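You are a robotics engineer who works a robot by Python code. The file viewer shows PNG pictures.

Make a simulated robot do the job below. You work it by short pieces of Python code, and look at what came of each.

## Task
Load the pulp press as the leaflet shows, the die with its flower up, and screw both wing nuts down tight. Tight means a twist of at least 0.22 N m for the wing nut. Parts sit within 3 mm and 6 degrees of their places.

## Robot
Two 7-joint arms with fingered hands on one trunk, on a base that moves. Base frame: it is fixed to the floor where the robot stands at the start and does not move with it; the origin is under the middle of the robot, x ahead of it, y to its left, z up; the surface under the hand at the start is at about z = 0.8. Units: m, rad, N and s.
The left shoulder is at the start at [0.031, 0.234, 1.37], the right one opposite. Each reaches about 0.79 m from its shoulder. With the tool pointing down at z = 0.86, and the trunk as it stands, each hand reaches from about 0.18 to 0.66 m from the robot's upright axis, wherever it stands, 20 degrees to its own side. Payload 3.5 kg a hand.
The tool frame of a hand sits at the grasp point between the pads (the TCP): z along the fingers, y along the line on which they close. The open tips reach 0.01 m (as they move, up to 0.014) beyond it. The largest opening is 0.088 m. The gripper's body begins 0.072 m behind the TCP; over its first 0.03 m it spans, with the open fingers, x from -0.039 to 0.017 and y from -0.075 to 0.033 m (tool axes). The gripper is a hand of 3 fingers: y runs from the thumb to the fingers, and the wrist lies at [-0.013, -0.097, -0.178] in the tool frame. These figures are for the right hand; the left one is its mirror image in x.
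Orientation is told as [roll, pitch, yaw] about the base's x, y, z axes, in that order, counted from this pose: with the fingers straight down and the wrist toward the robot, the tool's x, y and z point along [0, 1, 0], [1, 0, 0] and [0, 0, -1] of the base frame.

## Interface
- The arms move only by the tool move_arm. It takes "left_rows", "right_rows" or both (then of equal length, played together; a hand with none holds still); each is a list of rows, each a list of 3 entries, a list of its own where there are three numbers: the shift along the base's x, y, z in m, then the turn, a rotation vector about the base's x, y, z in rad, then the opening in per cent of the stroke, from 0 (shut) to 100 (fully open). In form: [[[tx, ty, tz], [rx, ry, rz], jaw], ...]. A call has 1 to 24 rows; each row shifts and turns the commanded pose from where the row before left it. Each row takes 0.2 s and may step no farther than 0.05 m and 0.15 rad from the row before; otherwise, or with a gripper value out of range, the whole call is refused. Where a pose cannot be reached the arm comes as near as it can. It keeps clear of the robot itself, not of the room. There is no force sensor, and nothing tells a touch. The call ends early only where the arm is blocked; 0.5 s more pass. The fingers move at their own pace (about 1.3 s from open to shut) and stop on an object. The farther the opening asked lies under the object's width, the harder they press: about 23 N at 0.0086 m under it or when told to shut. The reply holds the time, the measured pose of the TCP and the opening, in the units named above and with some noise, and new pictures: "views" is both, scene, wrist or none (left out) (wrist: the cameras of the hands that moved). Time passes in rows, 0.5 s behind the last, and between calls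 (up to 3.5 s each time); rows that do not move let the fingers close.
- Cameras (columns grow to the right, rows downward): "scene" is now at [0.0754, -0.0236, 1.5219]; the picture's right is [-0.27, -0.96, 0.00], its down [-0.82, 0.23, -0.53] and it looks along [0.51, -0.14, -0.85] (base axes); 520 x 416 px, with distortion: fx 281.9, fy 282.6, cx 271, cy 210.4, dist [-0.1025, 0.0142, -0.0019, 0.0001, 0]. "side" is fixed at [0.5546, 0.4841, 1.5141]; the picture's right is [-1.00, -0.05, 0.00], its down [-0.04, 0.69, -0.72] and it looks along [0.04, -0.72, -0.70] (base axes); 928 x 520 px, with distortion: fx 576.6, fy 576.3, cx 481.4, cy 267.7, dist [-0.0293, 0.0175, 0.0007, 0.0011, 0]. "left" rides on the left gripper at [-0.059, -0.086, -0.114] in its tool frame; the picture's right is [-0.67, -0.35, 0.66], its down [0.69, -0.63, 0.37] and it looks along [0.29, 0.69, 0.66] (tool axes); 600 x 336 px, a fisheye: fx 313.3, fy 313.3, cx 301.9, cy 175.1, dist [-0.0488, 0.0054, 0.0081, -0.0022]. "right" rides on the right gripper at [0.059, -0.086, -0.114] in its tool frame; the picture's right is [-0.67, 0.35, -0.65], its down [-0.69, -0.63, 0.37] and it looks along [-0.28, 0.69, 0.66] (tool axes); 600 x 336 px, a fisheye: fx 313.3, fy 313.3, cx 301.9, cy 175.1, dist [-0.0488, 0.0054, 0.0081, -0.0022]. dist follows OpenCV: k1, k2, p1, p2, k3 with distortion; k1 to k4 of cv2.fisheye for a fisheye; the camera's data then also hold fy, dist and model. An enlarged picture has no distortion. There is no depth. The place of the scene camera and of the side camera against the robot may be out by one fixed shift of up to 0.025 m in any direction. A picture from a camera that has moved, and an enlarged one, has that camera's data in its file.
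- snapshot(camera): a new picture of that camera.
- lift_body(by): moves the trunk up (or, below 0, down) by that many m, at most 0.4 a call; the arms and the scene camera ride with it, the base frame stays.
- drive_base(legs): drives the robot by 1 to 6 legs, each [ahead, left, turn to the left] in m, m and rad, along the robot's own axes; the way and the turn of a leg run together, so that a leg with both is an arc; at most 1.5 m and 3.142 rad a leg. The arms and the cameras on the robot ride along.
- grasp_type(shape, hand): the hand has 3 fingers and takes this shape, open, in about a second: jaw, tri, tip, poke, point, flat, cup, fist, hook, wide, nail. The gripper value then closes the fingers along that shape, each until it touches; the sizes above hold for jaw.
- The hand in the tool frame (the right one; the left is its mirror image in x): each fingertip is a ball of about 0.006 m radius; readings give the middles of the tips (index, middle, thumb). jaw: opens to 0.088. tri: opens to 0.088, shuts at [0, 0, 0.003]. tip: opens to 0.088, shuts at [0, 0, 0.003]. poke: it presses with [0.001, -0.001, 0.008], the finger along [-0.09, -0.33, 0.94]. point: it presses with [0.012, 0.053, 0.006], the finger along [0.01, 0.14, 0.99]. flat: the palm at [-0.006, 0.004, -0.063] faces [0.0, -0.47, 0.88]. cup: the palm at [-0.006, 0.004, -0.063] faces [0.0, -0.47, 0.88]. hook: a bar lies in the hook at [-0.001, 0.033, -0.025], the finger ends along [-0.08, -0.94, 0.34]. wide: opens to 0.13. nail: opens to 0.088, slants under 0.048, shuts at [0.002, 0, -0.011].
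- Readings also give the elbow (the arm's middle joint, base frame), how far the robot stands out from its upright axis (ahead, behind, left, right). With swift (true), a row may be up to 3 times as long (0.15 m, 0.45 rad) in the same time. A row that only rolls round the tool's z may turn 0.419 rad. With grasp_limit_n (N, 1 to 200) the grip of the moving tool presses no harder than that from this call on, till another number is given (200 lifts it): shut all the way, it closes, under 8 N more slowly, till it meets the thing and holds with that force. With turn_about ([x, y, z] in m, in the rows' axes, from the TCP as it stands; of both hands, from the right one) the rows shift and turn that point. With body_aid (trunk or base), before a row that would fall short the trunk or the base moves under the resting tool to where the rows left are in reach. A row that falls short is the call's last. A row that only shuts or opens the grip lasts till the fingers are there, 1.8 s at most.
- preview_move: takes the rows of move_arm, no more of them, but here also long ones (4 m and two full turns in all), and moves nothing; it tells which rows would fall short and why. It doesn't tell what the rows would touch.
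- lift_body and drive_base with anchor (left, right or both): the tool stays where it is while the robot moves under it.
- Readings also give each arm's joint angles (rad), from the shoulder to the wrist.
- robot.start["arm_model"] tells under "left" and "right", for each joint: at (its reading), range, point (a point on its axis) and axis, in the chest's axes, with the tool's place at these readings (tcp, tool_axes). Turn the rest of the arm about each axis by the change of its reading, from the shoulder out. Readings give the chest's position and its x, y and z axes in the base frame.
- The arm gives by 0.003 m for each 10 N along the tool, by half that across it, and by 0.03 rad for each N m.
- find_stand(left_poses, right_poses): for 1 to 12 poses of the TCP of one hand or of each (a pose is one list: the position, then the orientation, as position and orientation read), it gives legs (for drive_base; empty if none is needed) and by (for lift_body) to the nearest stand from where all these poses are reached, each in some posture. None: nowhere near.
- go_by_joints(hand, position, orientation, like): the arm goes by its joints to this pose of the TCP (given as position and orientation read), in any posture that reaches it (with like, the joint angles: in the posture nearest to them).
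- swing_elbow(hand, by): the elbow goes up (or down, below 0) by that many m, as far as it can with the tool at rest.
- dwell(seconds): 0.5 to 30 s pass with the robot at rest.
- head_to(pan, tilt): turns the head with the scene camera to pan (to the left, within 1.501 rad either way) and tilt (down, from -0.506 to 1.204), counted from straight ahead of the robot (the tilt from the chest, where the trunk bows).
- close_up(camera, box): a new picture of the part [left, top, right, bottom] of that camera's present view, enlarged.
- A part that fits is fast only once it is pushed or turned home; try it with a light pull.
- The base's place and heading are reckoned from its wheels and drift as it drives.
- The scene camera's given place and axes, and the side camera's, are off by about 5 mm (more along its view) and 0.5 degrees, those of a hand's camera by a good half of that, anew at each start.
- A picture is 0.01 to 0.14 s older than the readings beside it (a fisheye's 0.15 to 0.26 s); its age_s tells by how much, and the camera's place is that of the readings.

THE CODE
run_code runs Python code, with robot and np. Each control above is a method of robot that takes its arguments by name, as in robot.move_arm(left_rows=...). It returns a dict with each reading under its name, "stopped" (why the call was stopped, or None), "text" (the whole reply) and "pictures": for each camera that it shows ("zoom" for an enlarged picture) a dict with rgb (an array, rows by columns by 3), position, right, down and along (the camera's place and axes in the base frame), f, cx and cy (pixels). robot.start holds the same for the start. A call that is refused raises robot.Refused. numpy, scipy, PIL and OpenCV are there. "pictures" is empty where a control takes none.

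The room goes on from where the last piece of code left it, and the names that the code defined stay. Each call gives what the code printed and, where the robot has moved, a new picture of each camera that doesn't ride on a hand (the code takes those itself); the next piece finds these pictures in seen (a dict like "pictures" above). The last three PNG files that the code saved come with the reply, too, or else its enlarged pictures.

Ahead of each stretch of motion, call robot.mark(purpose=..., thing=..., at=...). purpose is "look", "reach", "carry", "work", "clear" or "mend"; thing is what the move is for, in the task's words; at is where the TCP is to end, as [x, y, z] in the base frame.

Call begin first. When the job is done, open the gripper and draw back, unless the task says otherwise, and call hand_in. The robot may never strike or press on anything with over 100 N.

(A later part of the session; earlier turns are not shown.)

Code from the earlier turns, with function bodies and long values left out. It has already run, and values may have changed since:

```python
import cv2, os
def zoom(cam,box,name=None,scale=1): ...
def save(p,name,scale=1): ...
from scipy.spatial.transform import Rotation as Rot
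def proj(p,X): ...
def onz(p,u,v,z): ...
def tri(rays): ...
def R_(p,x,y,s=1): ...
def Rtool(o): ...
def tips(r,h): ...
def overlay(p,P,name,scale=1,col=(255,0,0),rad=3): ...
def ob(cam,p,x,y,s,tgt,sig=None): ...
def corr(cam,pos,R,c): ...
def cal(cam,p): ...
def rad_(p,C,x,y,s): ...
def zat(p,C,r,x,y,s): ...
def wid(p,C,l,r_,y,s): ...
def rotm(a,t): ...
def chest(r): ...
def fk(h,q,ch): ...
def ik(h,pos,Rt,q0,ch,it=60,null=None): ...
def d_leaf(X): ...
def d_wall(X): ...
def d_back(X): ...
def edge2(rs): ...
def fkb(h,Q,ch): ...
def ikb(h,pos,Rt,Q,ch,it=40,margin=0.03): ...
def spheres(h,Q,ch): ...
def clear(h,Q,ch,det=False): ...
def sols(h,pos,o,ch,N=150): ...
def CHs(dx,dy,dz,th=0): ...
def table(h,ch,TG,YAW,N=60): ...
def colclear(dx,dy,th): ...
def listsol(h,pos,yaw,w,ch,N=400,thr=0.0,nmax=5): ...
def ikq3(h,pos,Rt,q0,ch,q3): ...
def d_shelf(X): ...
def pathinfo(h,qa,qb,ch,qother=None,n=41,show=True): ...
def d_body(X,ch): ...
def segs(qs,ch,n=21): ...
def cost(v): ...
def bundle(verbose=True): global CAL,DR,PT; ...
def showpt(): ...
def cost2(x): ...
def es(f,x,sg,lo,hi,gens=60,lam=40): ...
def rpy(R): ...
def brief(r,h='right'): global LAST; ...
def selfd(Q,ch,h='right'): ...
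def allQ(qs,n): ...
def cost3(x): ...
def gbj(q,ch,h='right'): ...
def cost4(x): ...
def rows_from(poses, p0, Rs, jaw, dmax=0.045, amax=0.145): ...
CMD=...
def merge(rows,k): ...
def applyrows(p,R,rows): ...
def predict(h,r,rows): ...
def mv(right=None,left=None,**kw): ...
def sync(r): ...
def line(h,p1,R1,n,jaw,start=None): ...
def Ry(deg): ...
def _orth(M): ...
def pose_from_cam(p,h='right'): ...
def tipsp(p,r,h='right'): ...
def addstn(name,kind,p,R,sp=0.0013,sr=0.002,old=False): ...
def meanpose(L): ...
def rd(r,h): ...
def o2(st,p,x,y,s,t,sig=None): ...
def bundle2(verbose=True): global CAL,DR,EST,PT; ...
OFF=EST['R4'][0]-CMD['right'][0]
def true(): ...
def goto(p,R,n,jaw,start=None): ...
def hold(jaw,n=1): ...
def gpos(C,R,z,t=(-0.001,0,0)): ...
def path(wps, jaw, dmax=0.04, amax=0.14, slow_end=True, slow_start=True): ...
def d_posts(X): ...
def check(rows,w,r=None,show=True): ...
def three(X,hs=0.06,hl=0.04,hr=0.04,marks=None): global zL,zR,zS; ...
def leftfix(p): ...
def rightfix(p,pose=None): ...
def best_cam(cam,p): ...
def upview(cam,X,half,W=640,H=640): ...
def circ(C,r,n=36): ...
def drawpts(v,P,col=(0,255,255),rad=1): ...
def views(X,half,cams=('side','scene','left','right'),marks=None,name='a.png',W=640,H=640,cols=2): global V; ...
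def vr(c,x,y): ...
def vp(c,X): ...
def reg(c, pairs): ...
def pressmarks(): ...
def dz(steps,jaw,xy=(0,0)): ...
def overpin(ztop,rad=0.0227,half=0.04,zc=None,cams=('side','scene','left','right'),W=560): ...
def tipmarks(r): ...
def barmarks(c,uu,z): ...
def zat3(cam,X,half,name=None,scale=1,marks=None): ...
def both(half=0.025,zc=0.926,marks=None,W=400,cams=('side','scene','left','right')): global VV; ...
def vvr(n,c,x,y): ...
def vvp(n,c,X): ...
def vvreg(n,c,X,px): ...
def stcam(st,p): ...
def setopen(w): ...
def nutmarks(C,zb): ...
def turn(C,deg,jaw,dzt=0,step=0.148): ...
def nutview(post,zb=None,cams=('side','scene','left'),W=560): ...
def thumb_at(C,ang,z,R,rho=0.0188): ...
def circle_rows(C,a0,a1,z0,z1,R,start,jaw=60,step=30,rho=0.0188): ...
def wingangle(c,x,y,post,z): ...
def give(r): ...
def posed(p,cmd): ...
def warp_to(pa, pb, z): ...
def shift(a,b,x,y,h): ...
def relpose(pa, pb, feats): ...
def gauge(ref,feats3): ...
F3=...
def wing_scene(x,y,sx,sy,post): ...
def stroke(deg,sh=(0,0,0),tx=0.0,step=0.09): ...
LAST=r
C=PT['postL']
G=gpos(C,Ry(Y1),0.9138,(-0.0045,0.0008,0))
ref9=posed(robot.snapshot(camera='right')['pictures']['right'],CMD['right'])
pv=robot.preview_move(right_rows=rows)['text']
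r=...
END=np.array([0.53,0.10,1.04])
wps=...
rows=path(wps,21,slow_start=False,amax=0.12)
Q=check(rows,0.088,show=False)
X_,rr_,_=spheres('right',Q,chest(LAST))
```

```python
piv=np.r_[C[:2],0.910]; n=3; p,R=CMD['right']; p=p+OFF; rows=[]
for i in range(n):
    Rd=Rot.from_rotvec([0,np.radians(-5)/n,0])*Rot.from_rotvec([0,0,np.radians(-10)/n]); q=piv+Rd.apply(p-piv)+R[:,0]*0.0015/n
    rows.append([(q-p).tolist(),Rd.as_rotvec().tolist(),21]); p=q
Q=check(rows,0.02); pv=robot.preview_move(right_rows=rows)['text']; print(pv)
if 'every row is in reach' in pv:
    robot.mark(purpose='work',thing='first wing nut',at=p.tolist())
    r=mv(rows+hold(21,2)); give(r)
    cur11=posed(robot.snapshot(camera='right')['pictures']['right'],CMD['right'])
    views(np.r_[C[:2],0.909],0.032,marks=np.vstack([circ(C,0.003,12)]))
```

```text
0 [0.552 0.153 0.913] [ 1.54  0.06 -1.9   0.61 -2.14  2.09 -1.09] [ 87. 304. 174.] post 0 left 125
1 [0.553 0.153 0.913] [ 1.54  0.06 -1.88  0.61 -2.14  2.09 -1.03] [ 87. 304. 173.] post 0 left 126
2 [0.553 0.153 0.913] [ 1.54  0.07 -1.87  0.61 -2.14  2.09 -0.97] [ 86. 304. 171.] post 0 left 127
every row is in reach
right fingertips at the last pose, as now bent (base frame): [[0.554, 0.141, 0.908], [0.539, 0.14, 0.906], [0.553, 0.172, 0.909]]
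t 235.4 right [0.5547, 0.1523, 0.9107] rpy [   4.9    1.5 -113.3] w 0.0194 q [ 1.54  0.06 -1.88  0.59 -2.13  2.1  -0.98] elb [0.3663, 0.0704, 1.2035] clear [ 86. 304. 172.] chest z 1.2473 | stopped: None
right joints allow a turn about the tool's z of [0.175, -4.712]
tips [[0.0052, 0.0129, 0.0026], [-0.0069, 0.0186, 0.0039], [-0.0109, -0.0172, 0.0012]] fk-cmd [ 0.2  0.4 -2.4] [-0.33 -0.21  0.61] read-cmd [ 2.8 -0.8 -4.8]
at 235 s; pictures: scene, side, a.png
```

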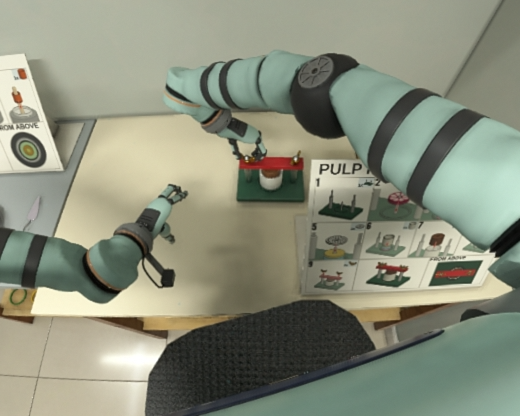

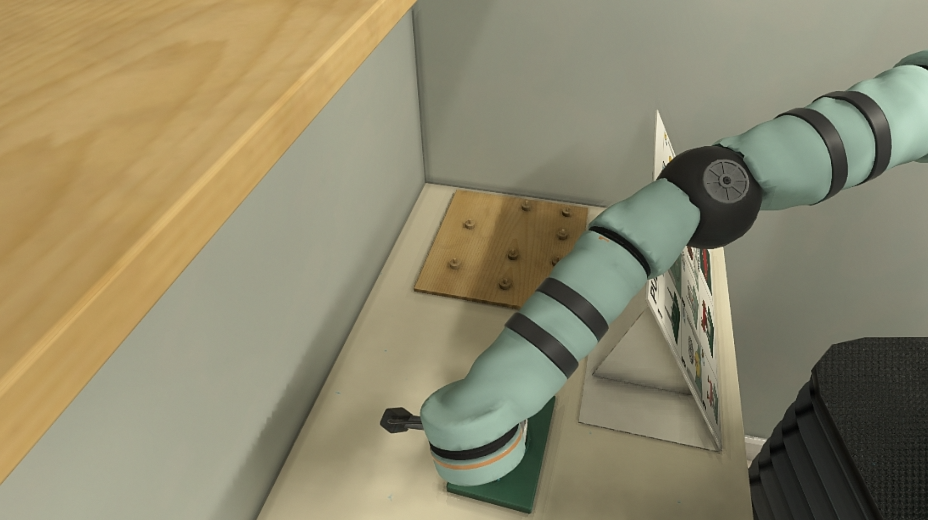

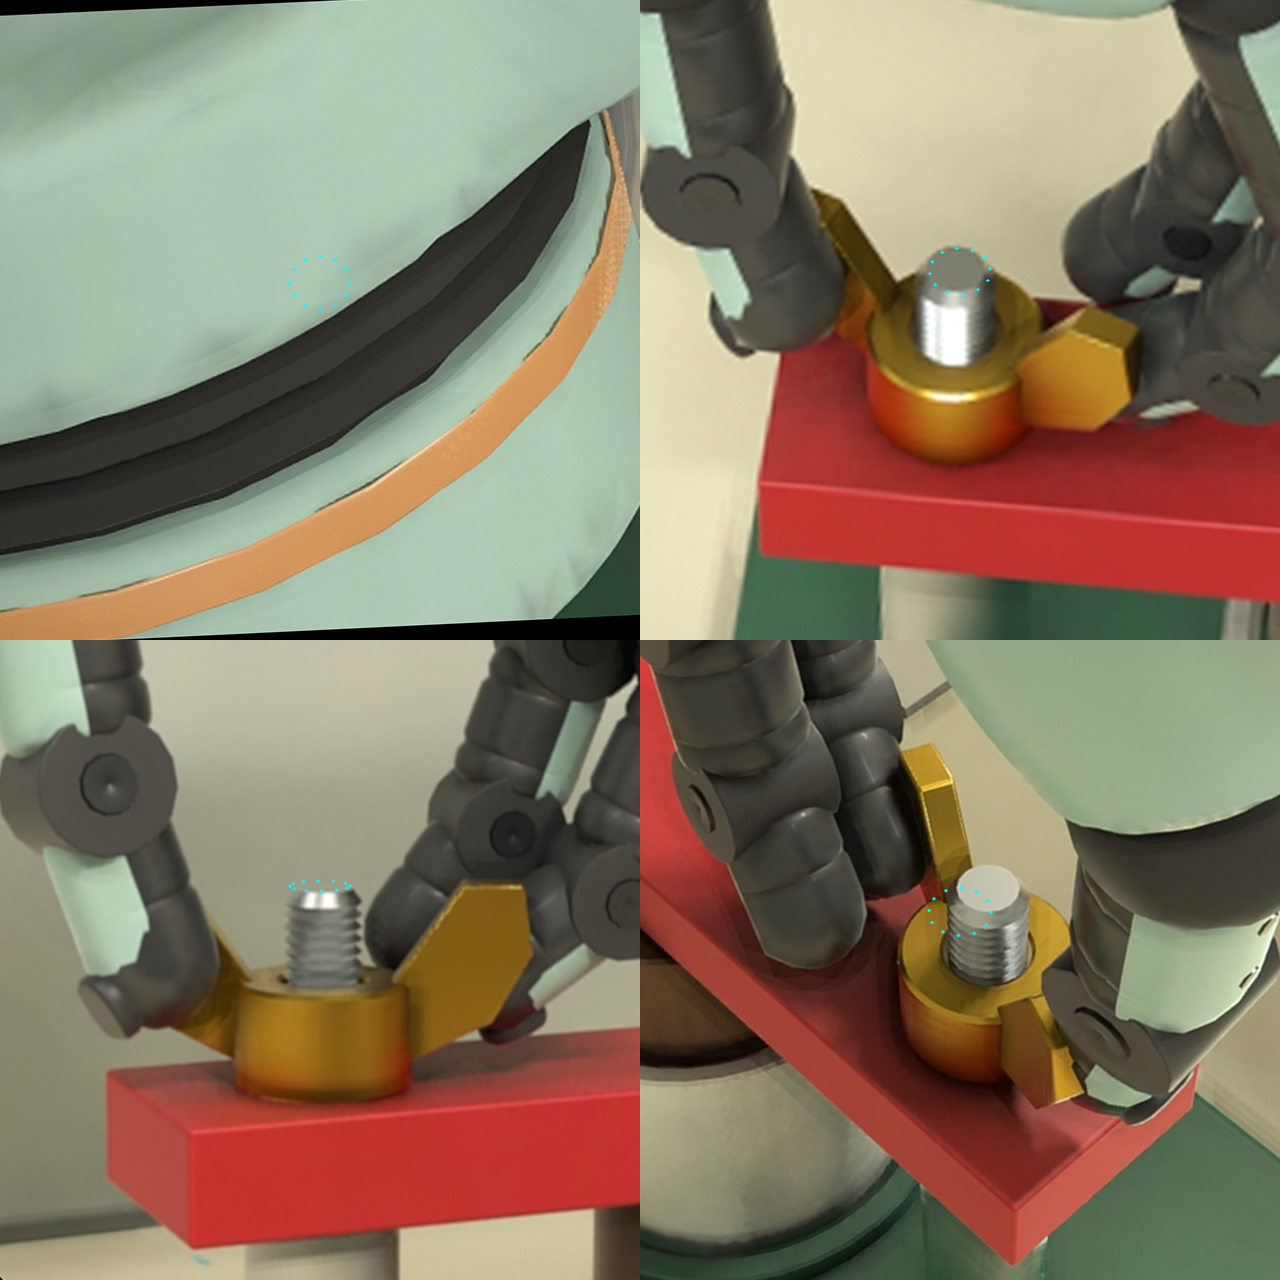

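```python
print(wing_scene(1104,329,956,268,'postL'))
robot.mark(purpose='clear',thing='first wing nut',at=true().tolist())
r=mv([[[0,0,0],[0,0,0],50]]+hold(50,1)); give(r)
cur12=posed(robot.snapshot(camera='right')['pictures']['right'],CMD['right'])
save(cv2.resize(np.vstack([cur11['rgb'],cur12['rgb']]),None,fx=2,fy=2,interpolation=cv2.INTER_CUBIC),'b.png')
views(np.r_[C[:2],0.909],0.032,marks=np.vstack([circ(C,0.003,12)]))
```

```text
(np.float64(-125.7), np.float64(0.0168))
t 237.2 right [0.5525, 0.1532, 0.9107] rpy [   4.9    1.8 -114. ] w 0.044 q [ 1.54  0.07 -1.87  0.61 -2.13  2.1  -0.96] elb [0.3633, 0.071, 1.2063] clear [ 86. 305. 172.] chest z 1.2473 | stopped: None
right joints allow a turn about the tool's z of [0.175, -4.712]
tips [[0.005, 0.0271, 0.0031], [-0.0086, 0.0282, 0.0027], [-0.0001, -0.0288, 0.0026]] fk-cmd [-0.9 -0.1 -2.5] [-0.2  -0.27 -0.1 ] read-cmd [ 0.6  0.1 -4.8]
at 237 s; pictures: scene, side, b.png, a.png
```

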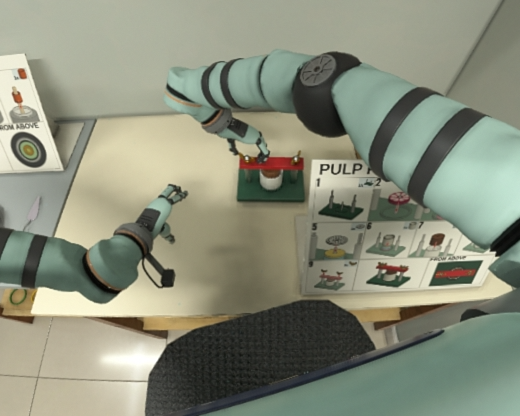

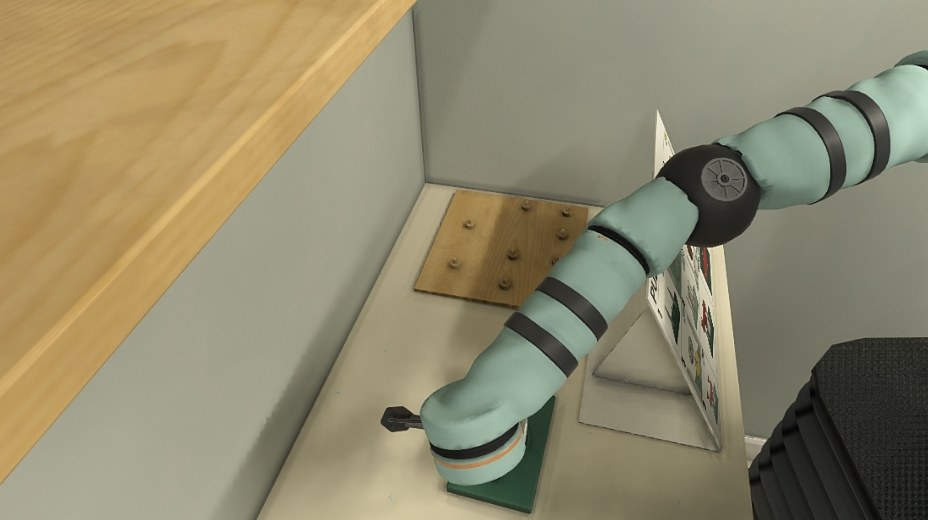

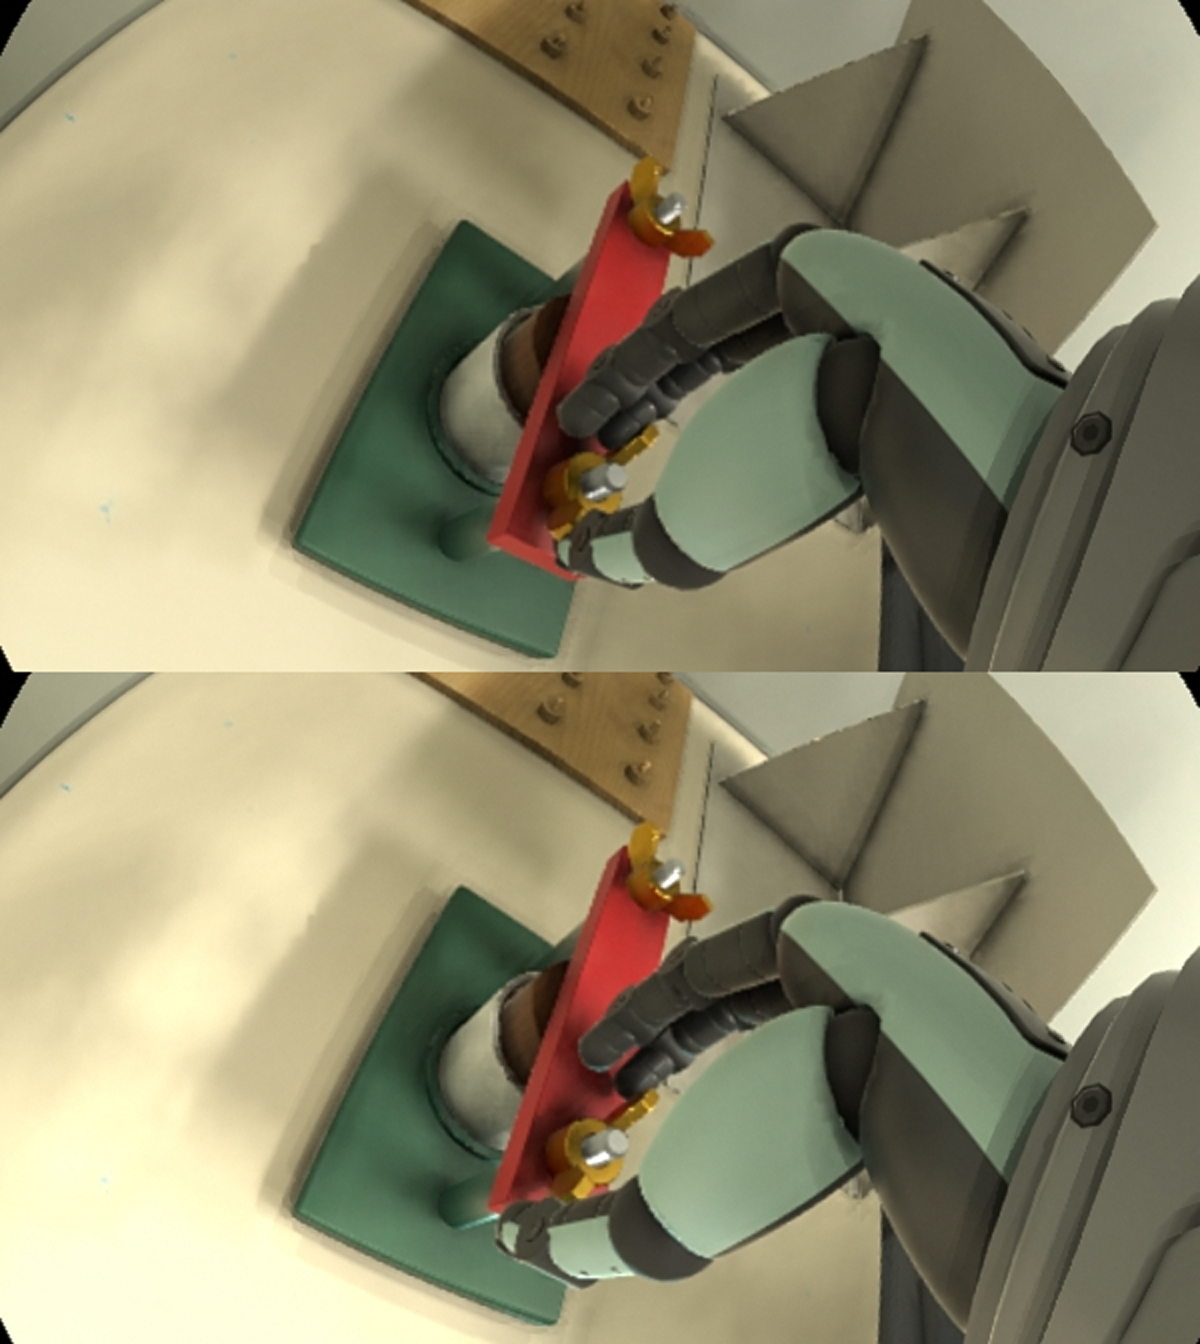

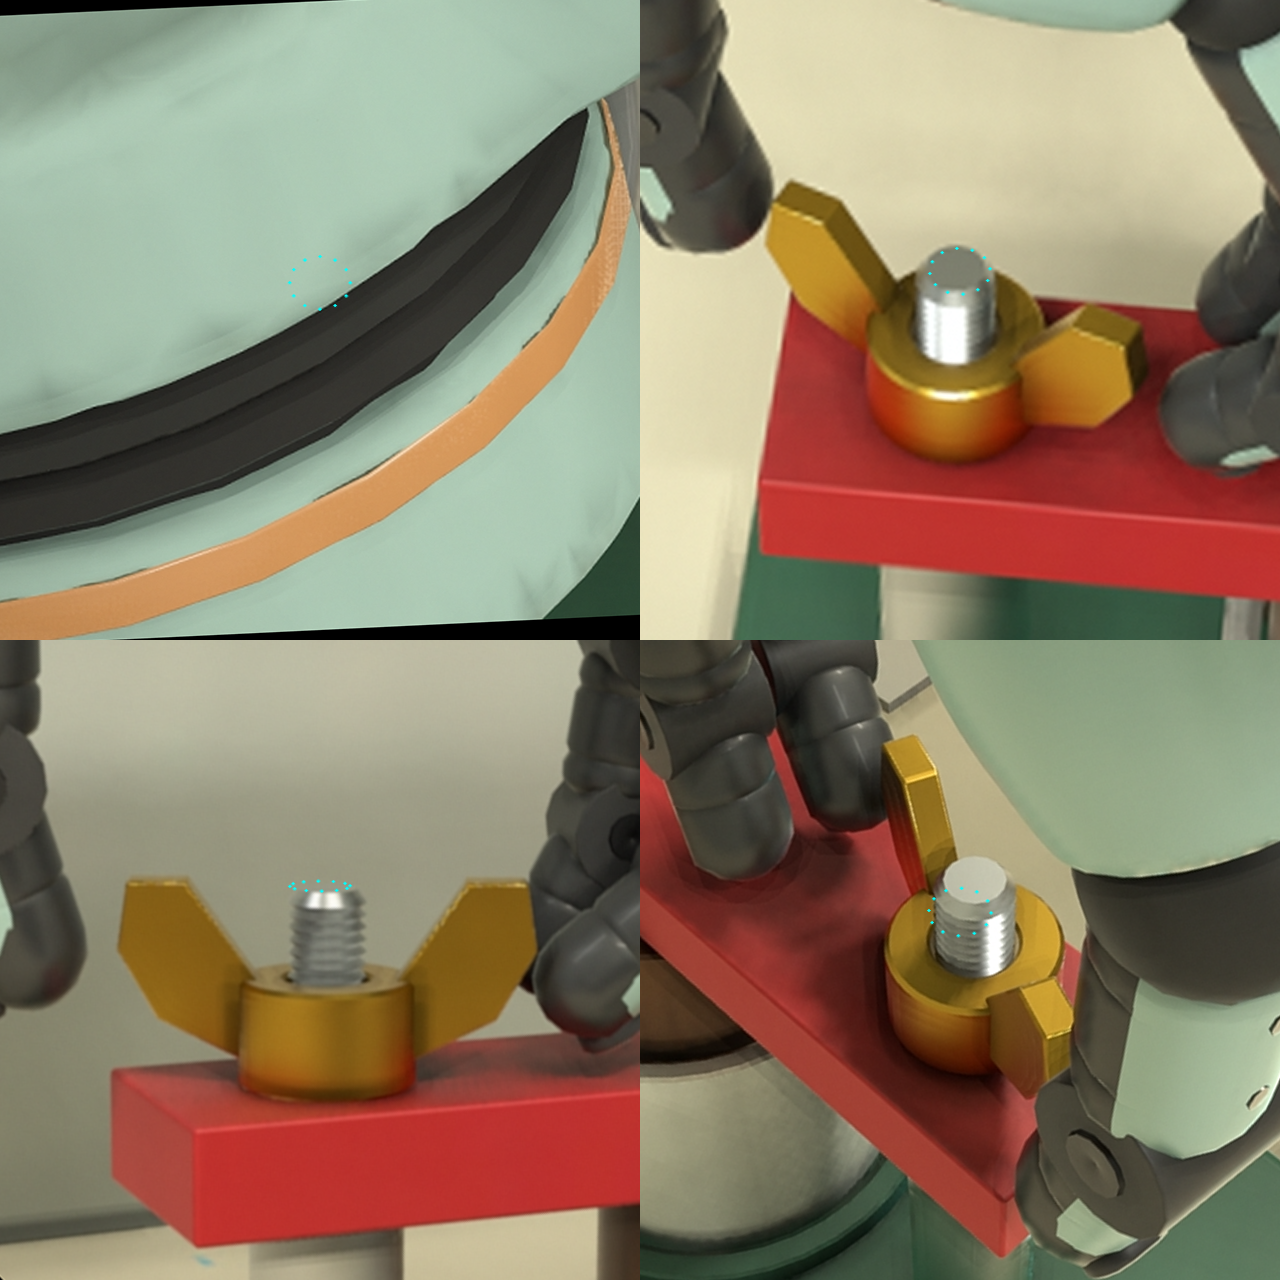

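```python
relpose(cur12,cur11,[(278,22,8,0.812),(320,53,8,0.812),(35,59,5,0.801),(53,255,6,0.801),(233,113,8,0.815),(150,270,8,0.815),(364,59,7,0.802),(275,322,8,0.815),(336,103,7,0.9166)])
T=true(); END=np.array([0.53,0.10,1.04])
rows=path([(T+[-0.001,-0.001,0.025],Rot.from_rotvec([0,0.02,0.08]).as_matrix()@CMD['right'][1]),(np.array([0.544,0.135,0.99]),-96),(END,-85)],100)
rows[0][2]=60
Q=check(rows,0.088,show=False); pv=robot.preview_move(right_rows=rows)['text']; print(pv)
robot.mark(purpose='clear',thing='pulp press',at=END.tolist())
r=mv(rows+hold(100,1))
M_=np.r_[(PT['postL'][:2]+PT['postR'][:2])/2,0.865]
views(M_,0.095,cams=('side','scene','left','right'),W=800,H=640)
```

```text
(278, 22) [1.6 3.2] 0.93 [ 0.532 -0.197  0.812]
(320, 53) [1.4 3.6] 0.89 [ 0.455 -0.181  0.812]
(35, 59) [2.1 1. ] 0.98 [0.774 0.031 0.801]
(53, 255) [0.4 0.5] 0.78 [0.675 0.182 0.801]
(233, 113) [1.1 3. ] 1.0 [0.562 0.009 0.815]
(150, 270) [0.2 1.7] 0.99 [0.601 0.171 0.815]
(364, 59) [1.6 4. ] 0.94 [ 0.34  -0.274  0.802]
(275, 322) [-0.5  2.8] 0.97 [0.497 0.191 0.815]
(336, 103) [0.4 3.8] 0.97 [0.522 0.051 0.917]
shift mm, turn deg [ 0.57 -1.19  1.07 -0.24 -0.02  0.71] sd [0.13 0.1  0.16 0.04 0.05 0.02] res [ 0.1  0.1  0.  -0.   0.1  0.1  0.   0.   0.   0.  -0.2 -0.  -0.2 -0.2 -0.1 -0.1  0.2 -0. ]
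7 rows; min leaf/wall/back [ 97. 305. 174.] post 35 left 109 end q [ 1.85  0.54 -1.87  1.44 -2.16  2.06 -1.12]
every row is in reach
right fingertips at the last pose, as now bent (base frame): [[0.538, 0.073, 1.034], [0.525, 0.071, 1.034], [0.528, 0.128, 1.035]]
t 239.6 right [0.5305, 0.0988, 1.0363] rpy [ -0.1   0.1 -84.9] w 0.0831 q [ 1.85  0.54 -1.86  1.44 -2.17  2.07 -1.13] elb [0.3827, -0.0373, 1.3342] clear [126. 305. 220.] chest z 1.2466 | stopped: None
right joints allow a turn about the tool's z of [4.189, -2.269]
at 240 s; pictures: scene, side, a.png
```

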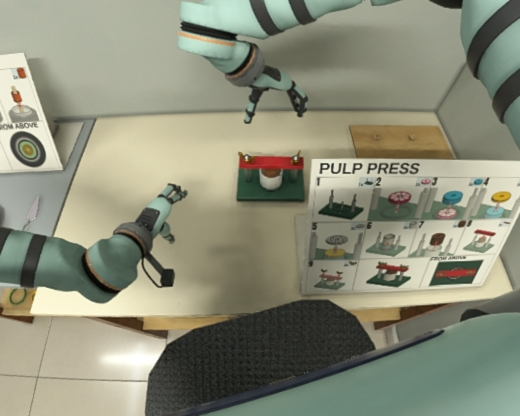

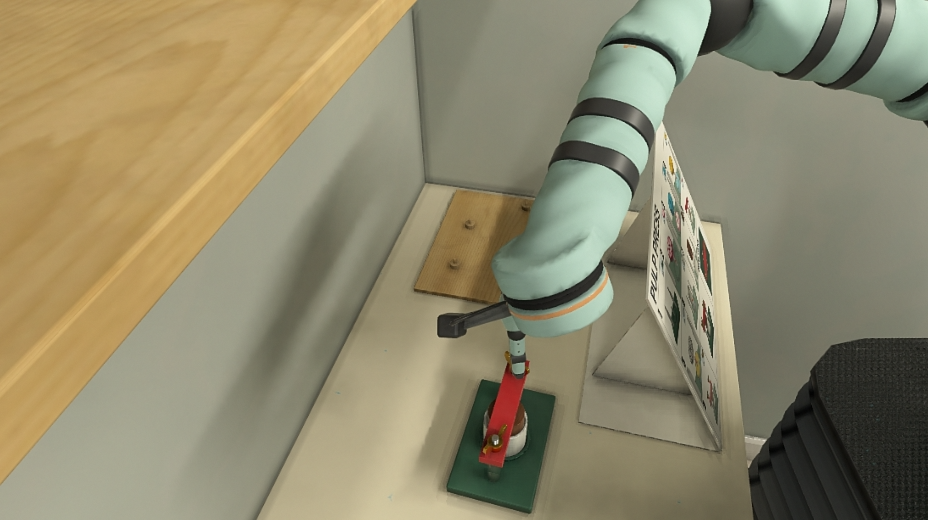

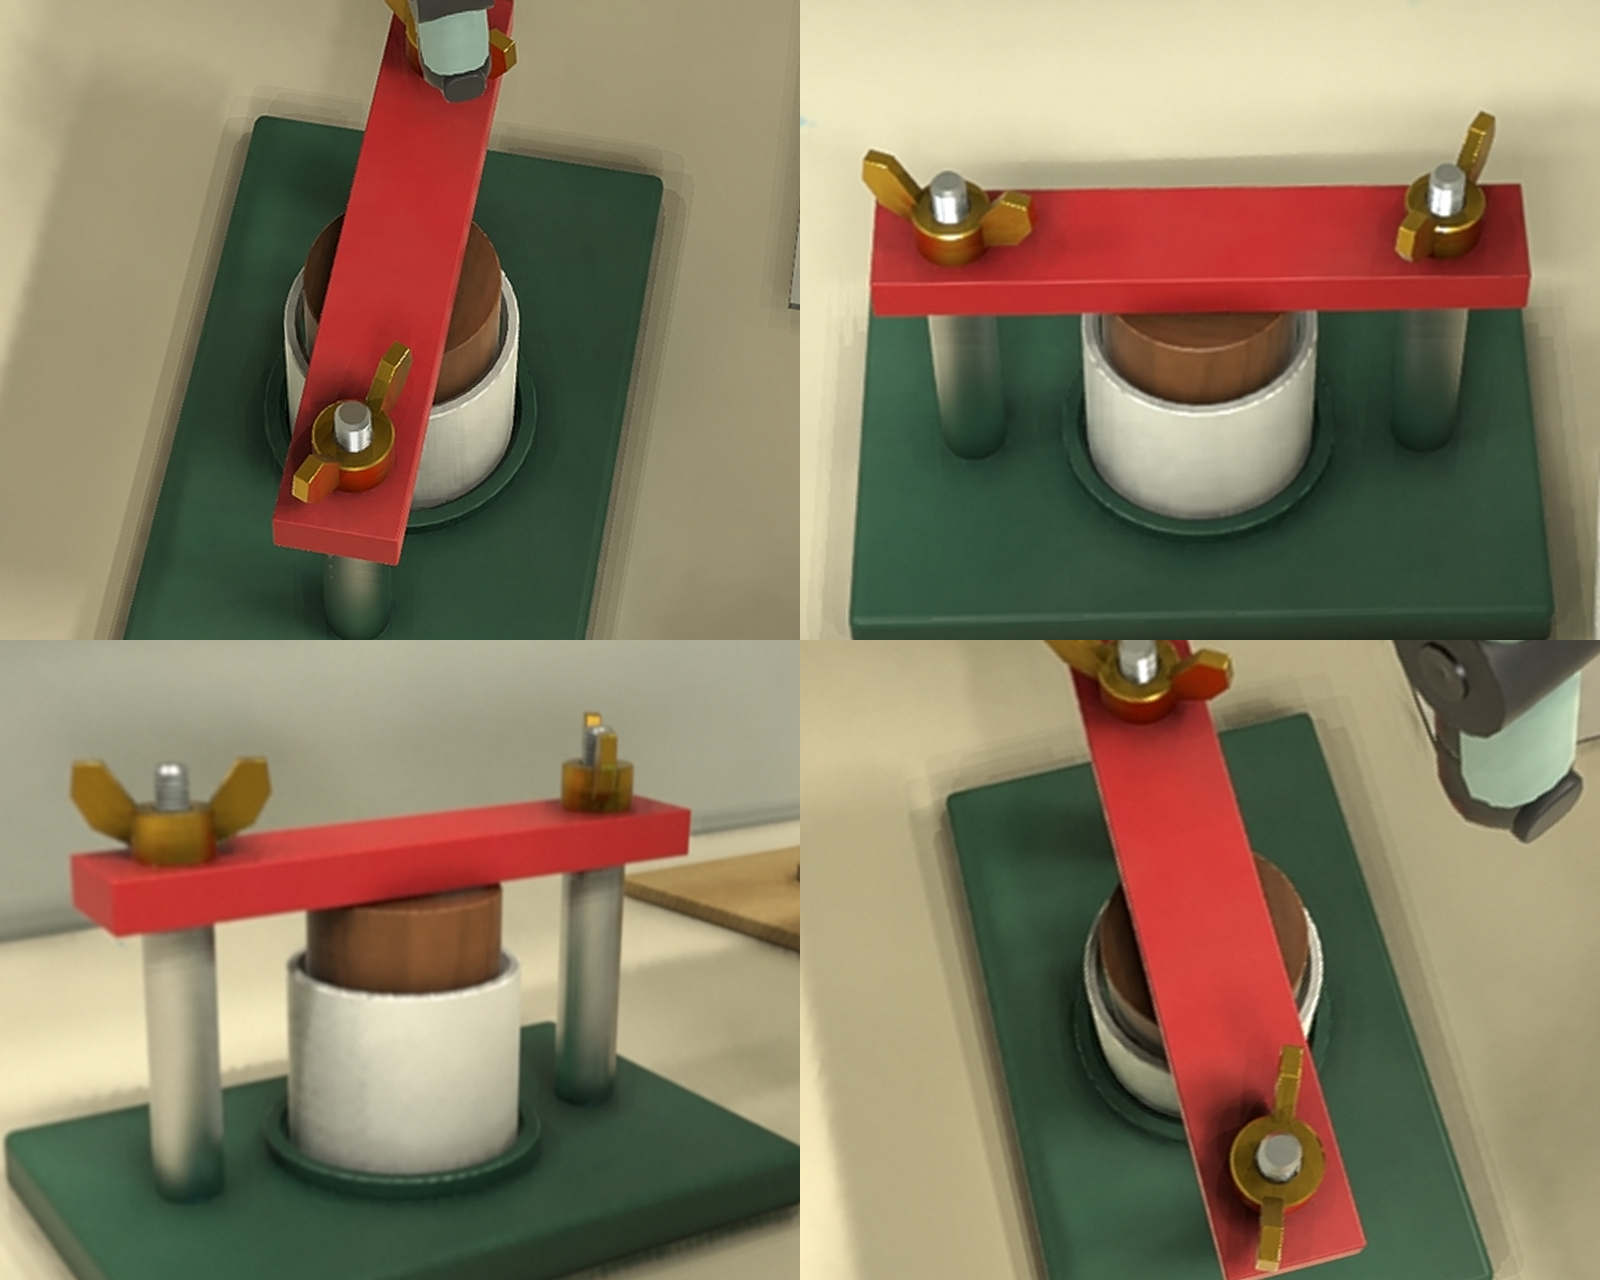

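```python
z=zoom('scene',[295,150,520,310]); save(cv2.resize(z['rgb'],None,fx=1400/z['rgb'].shape[1],fy=1400/z['rgb'].shape[1],interpolation=cv2.INTER_CUBIC),'a.png')
print(r['left_position'],r['left_grip_width'],r['right_position'],r['right_grip_width'])
```

```text
[0.4299, 0.3225, 0.9005] 0.0876 [0.5305, 0.0988, 1.0363] 0.0831
at 240 s; pictures: a.png
```

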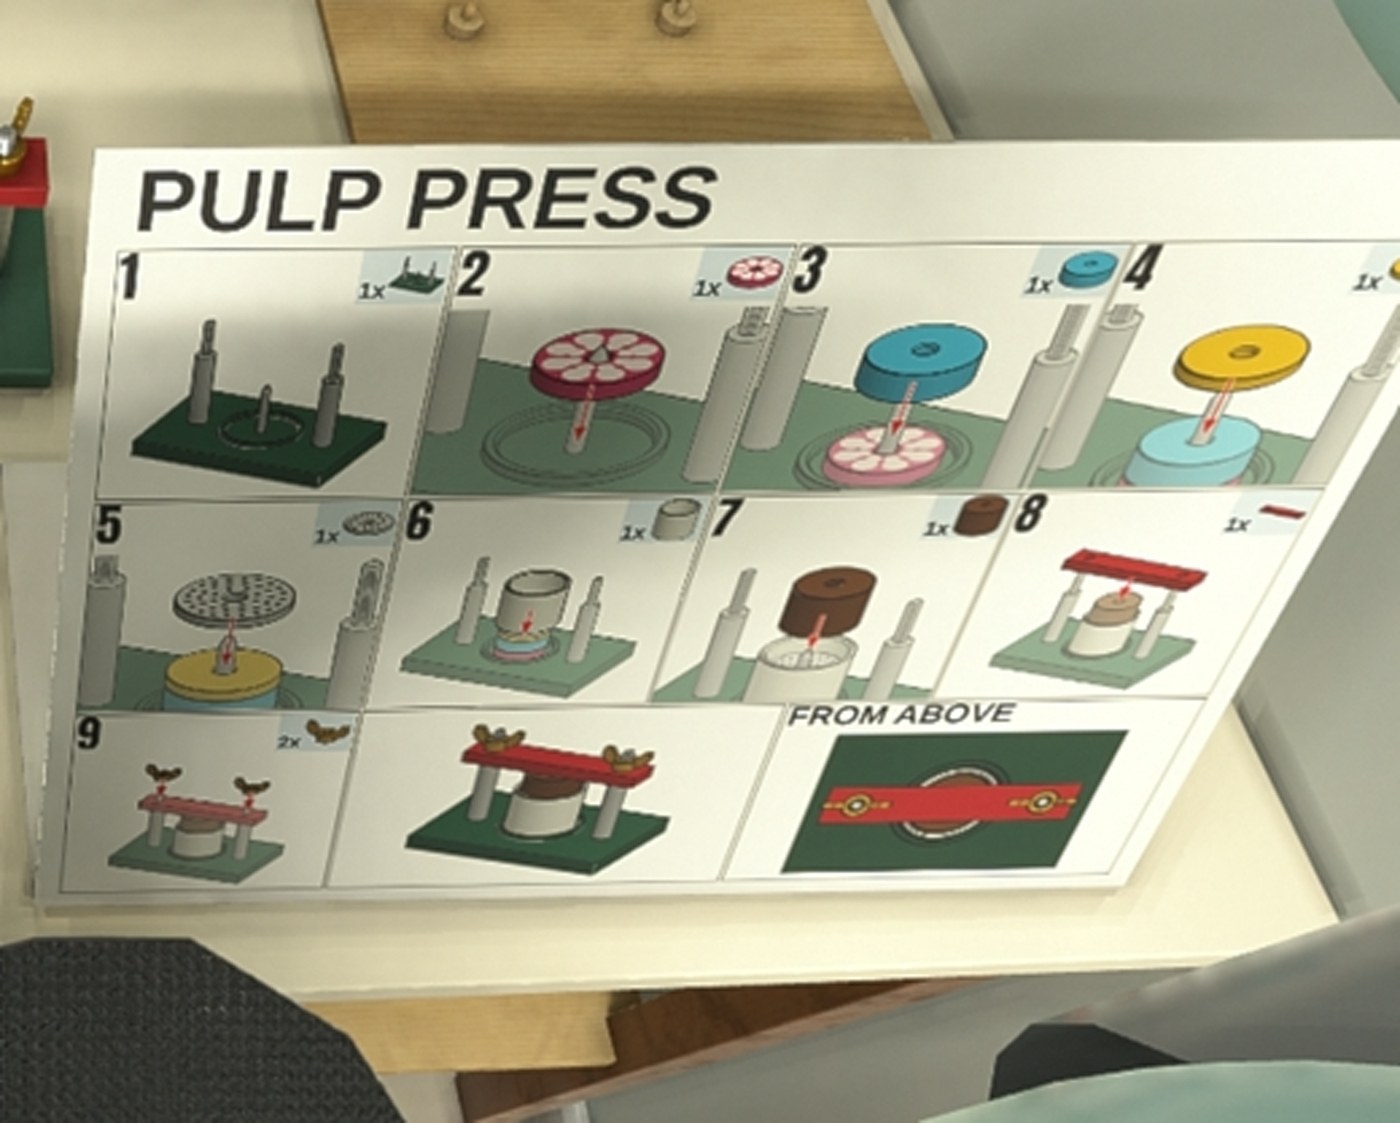

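Request:
hand_in()

```text
Handed in.
```

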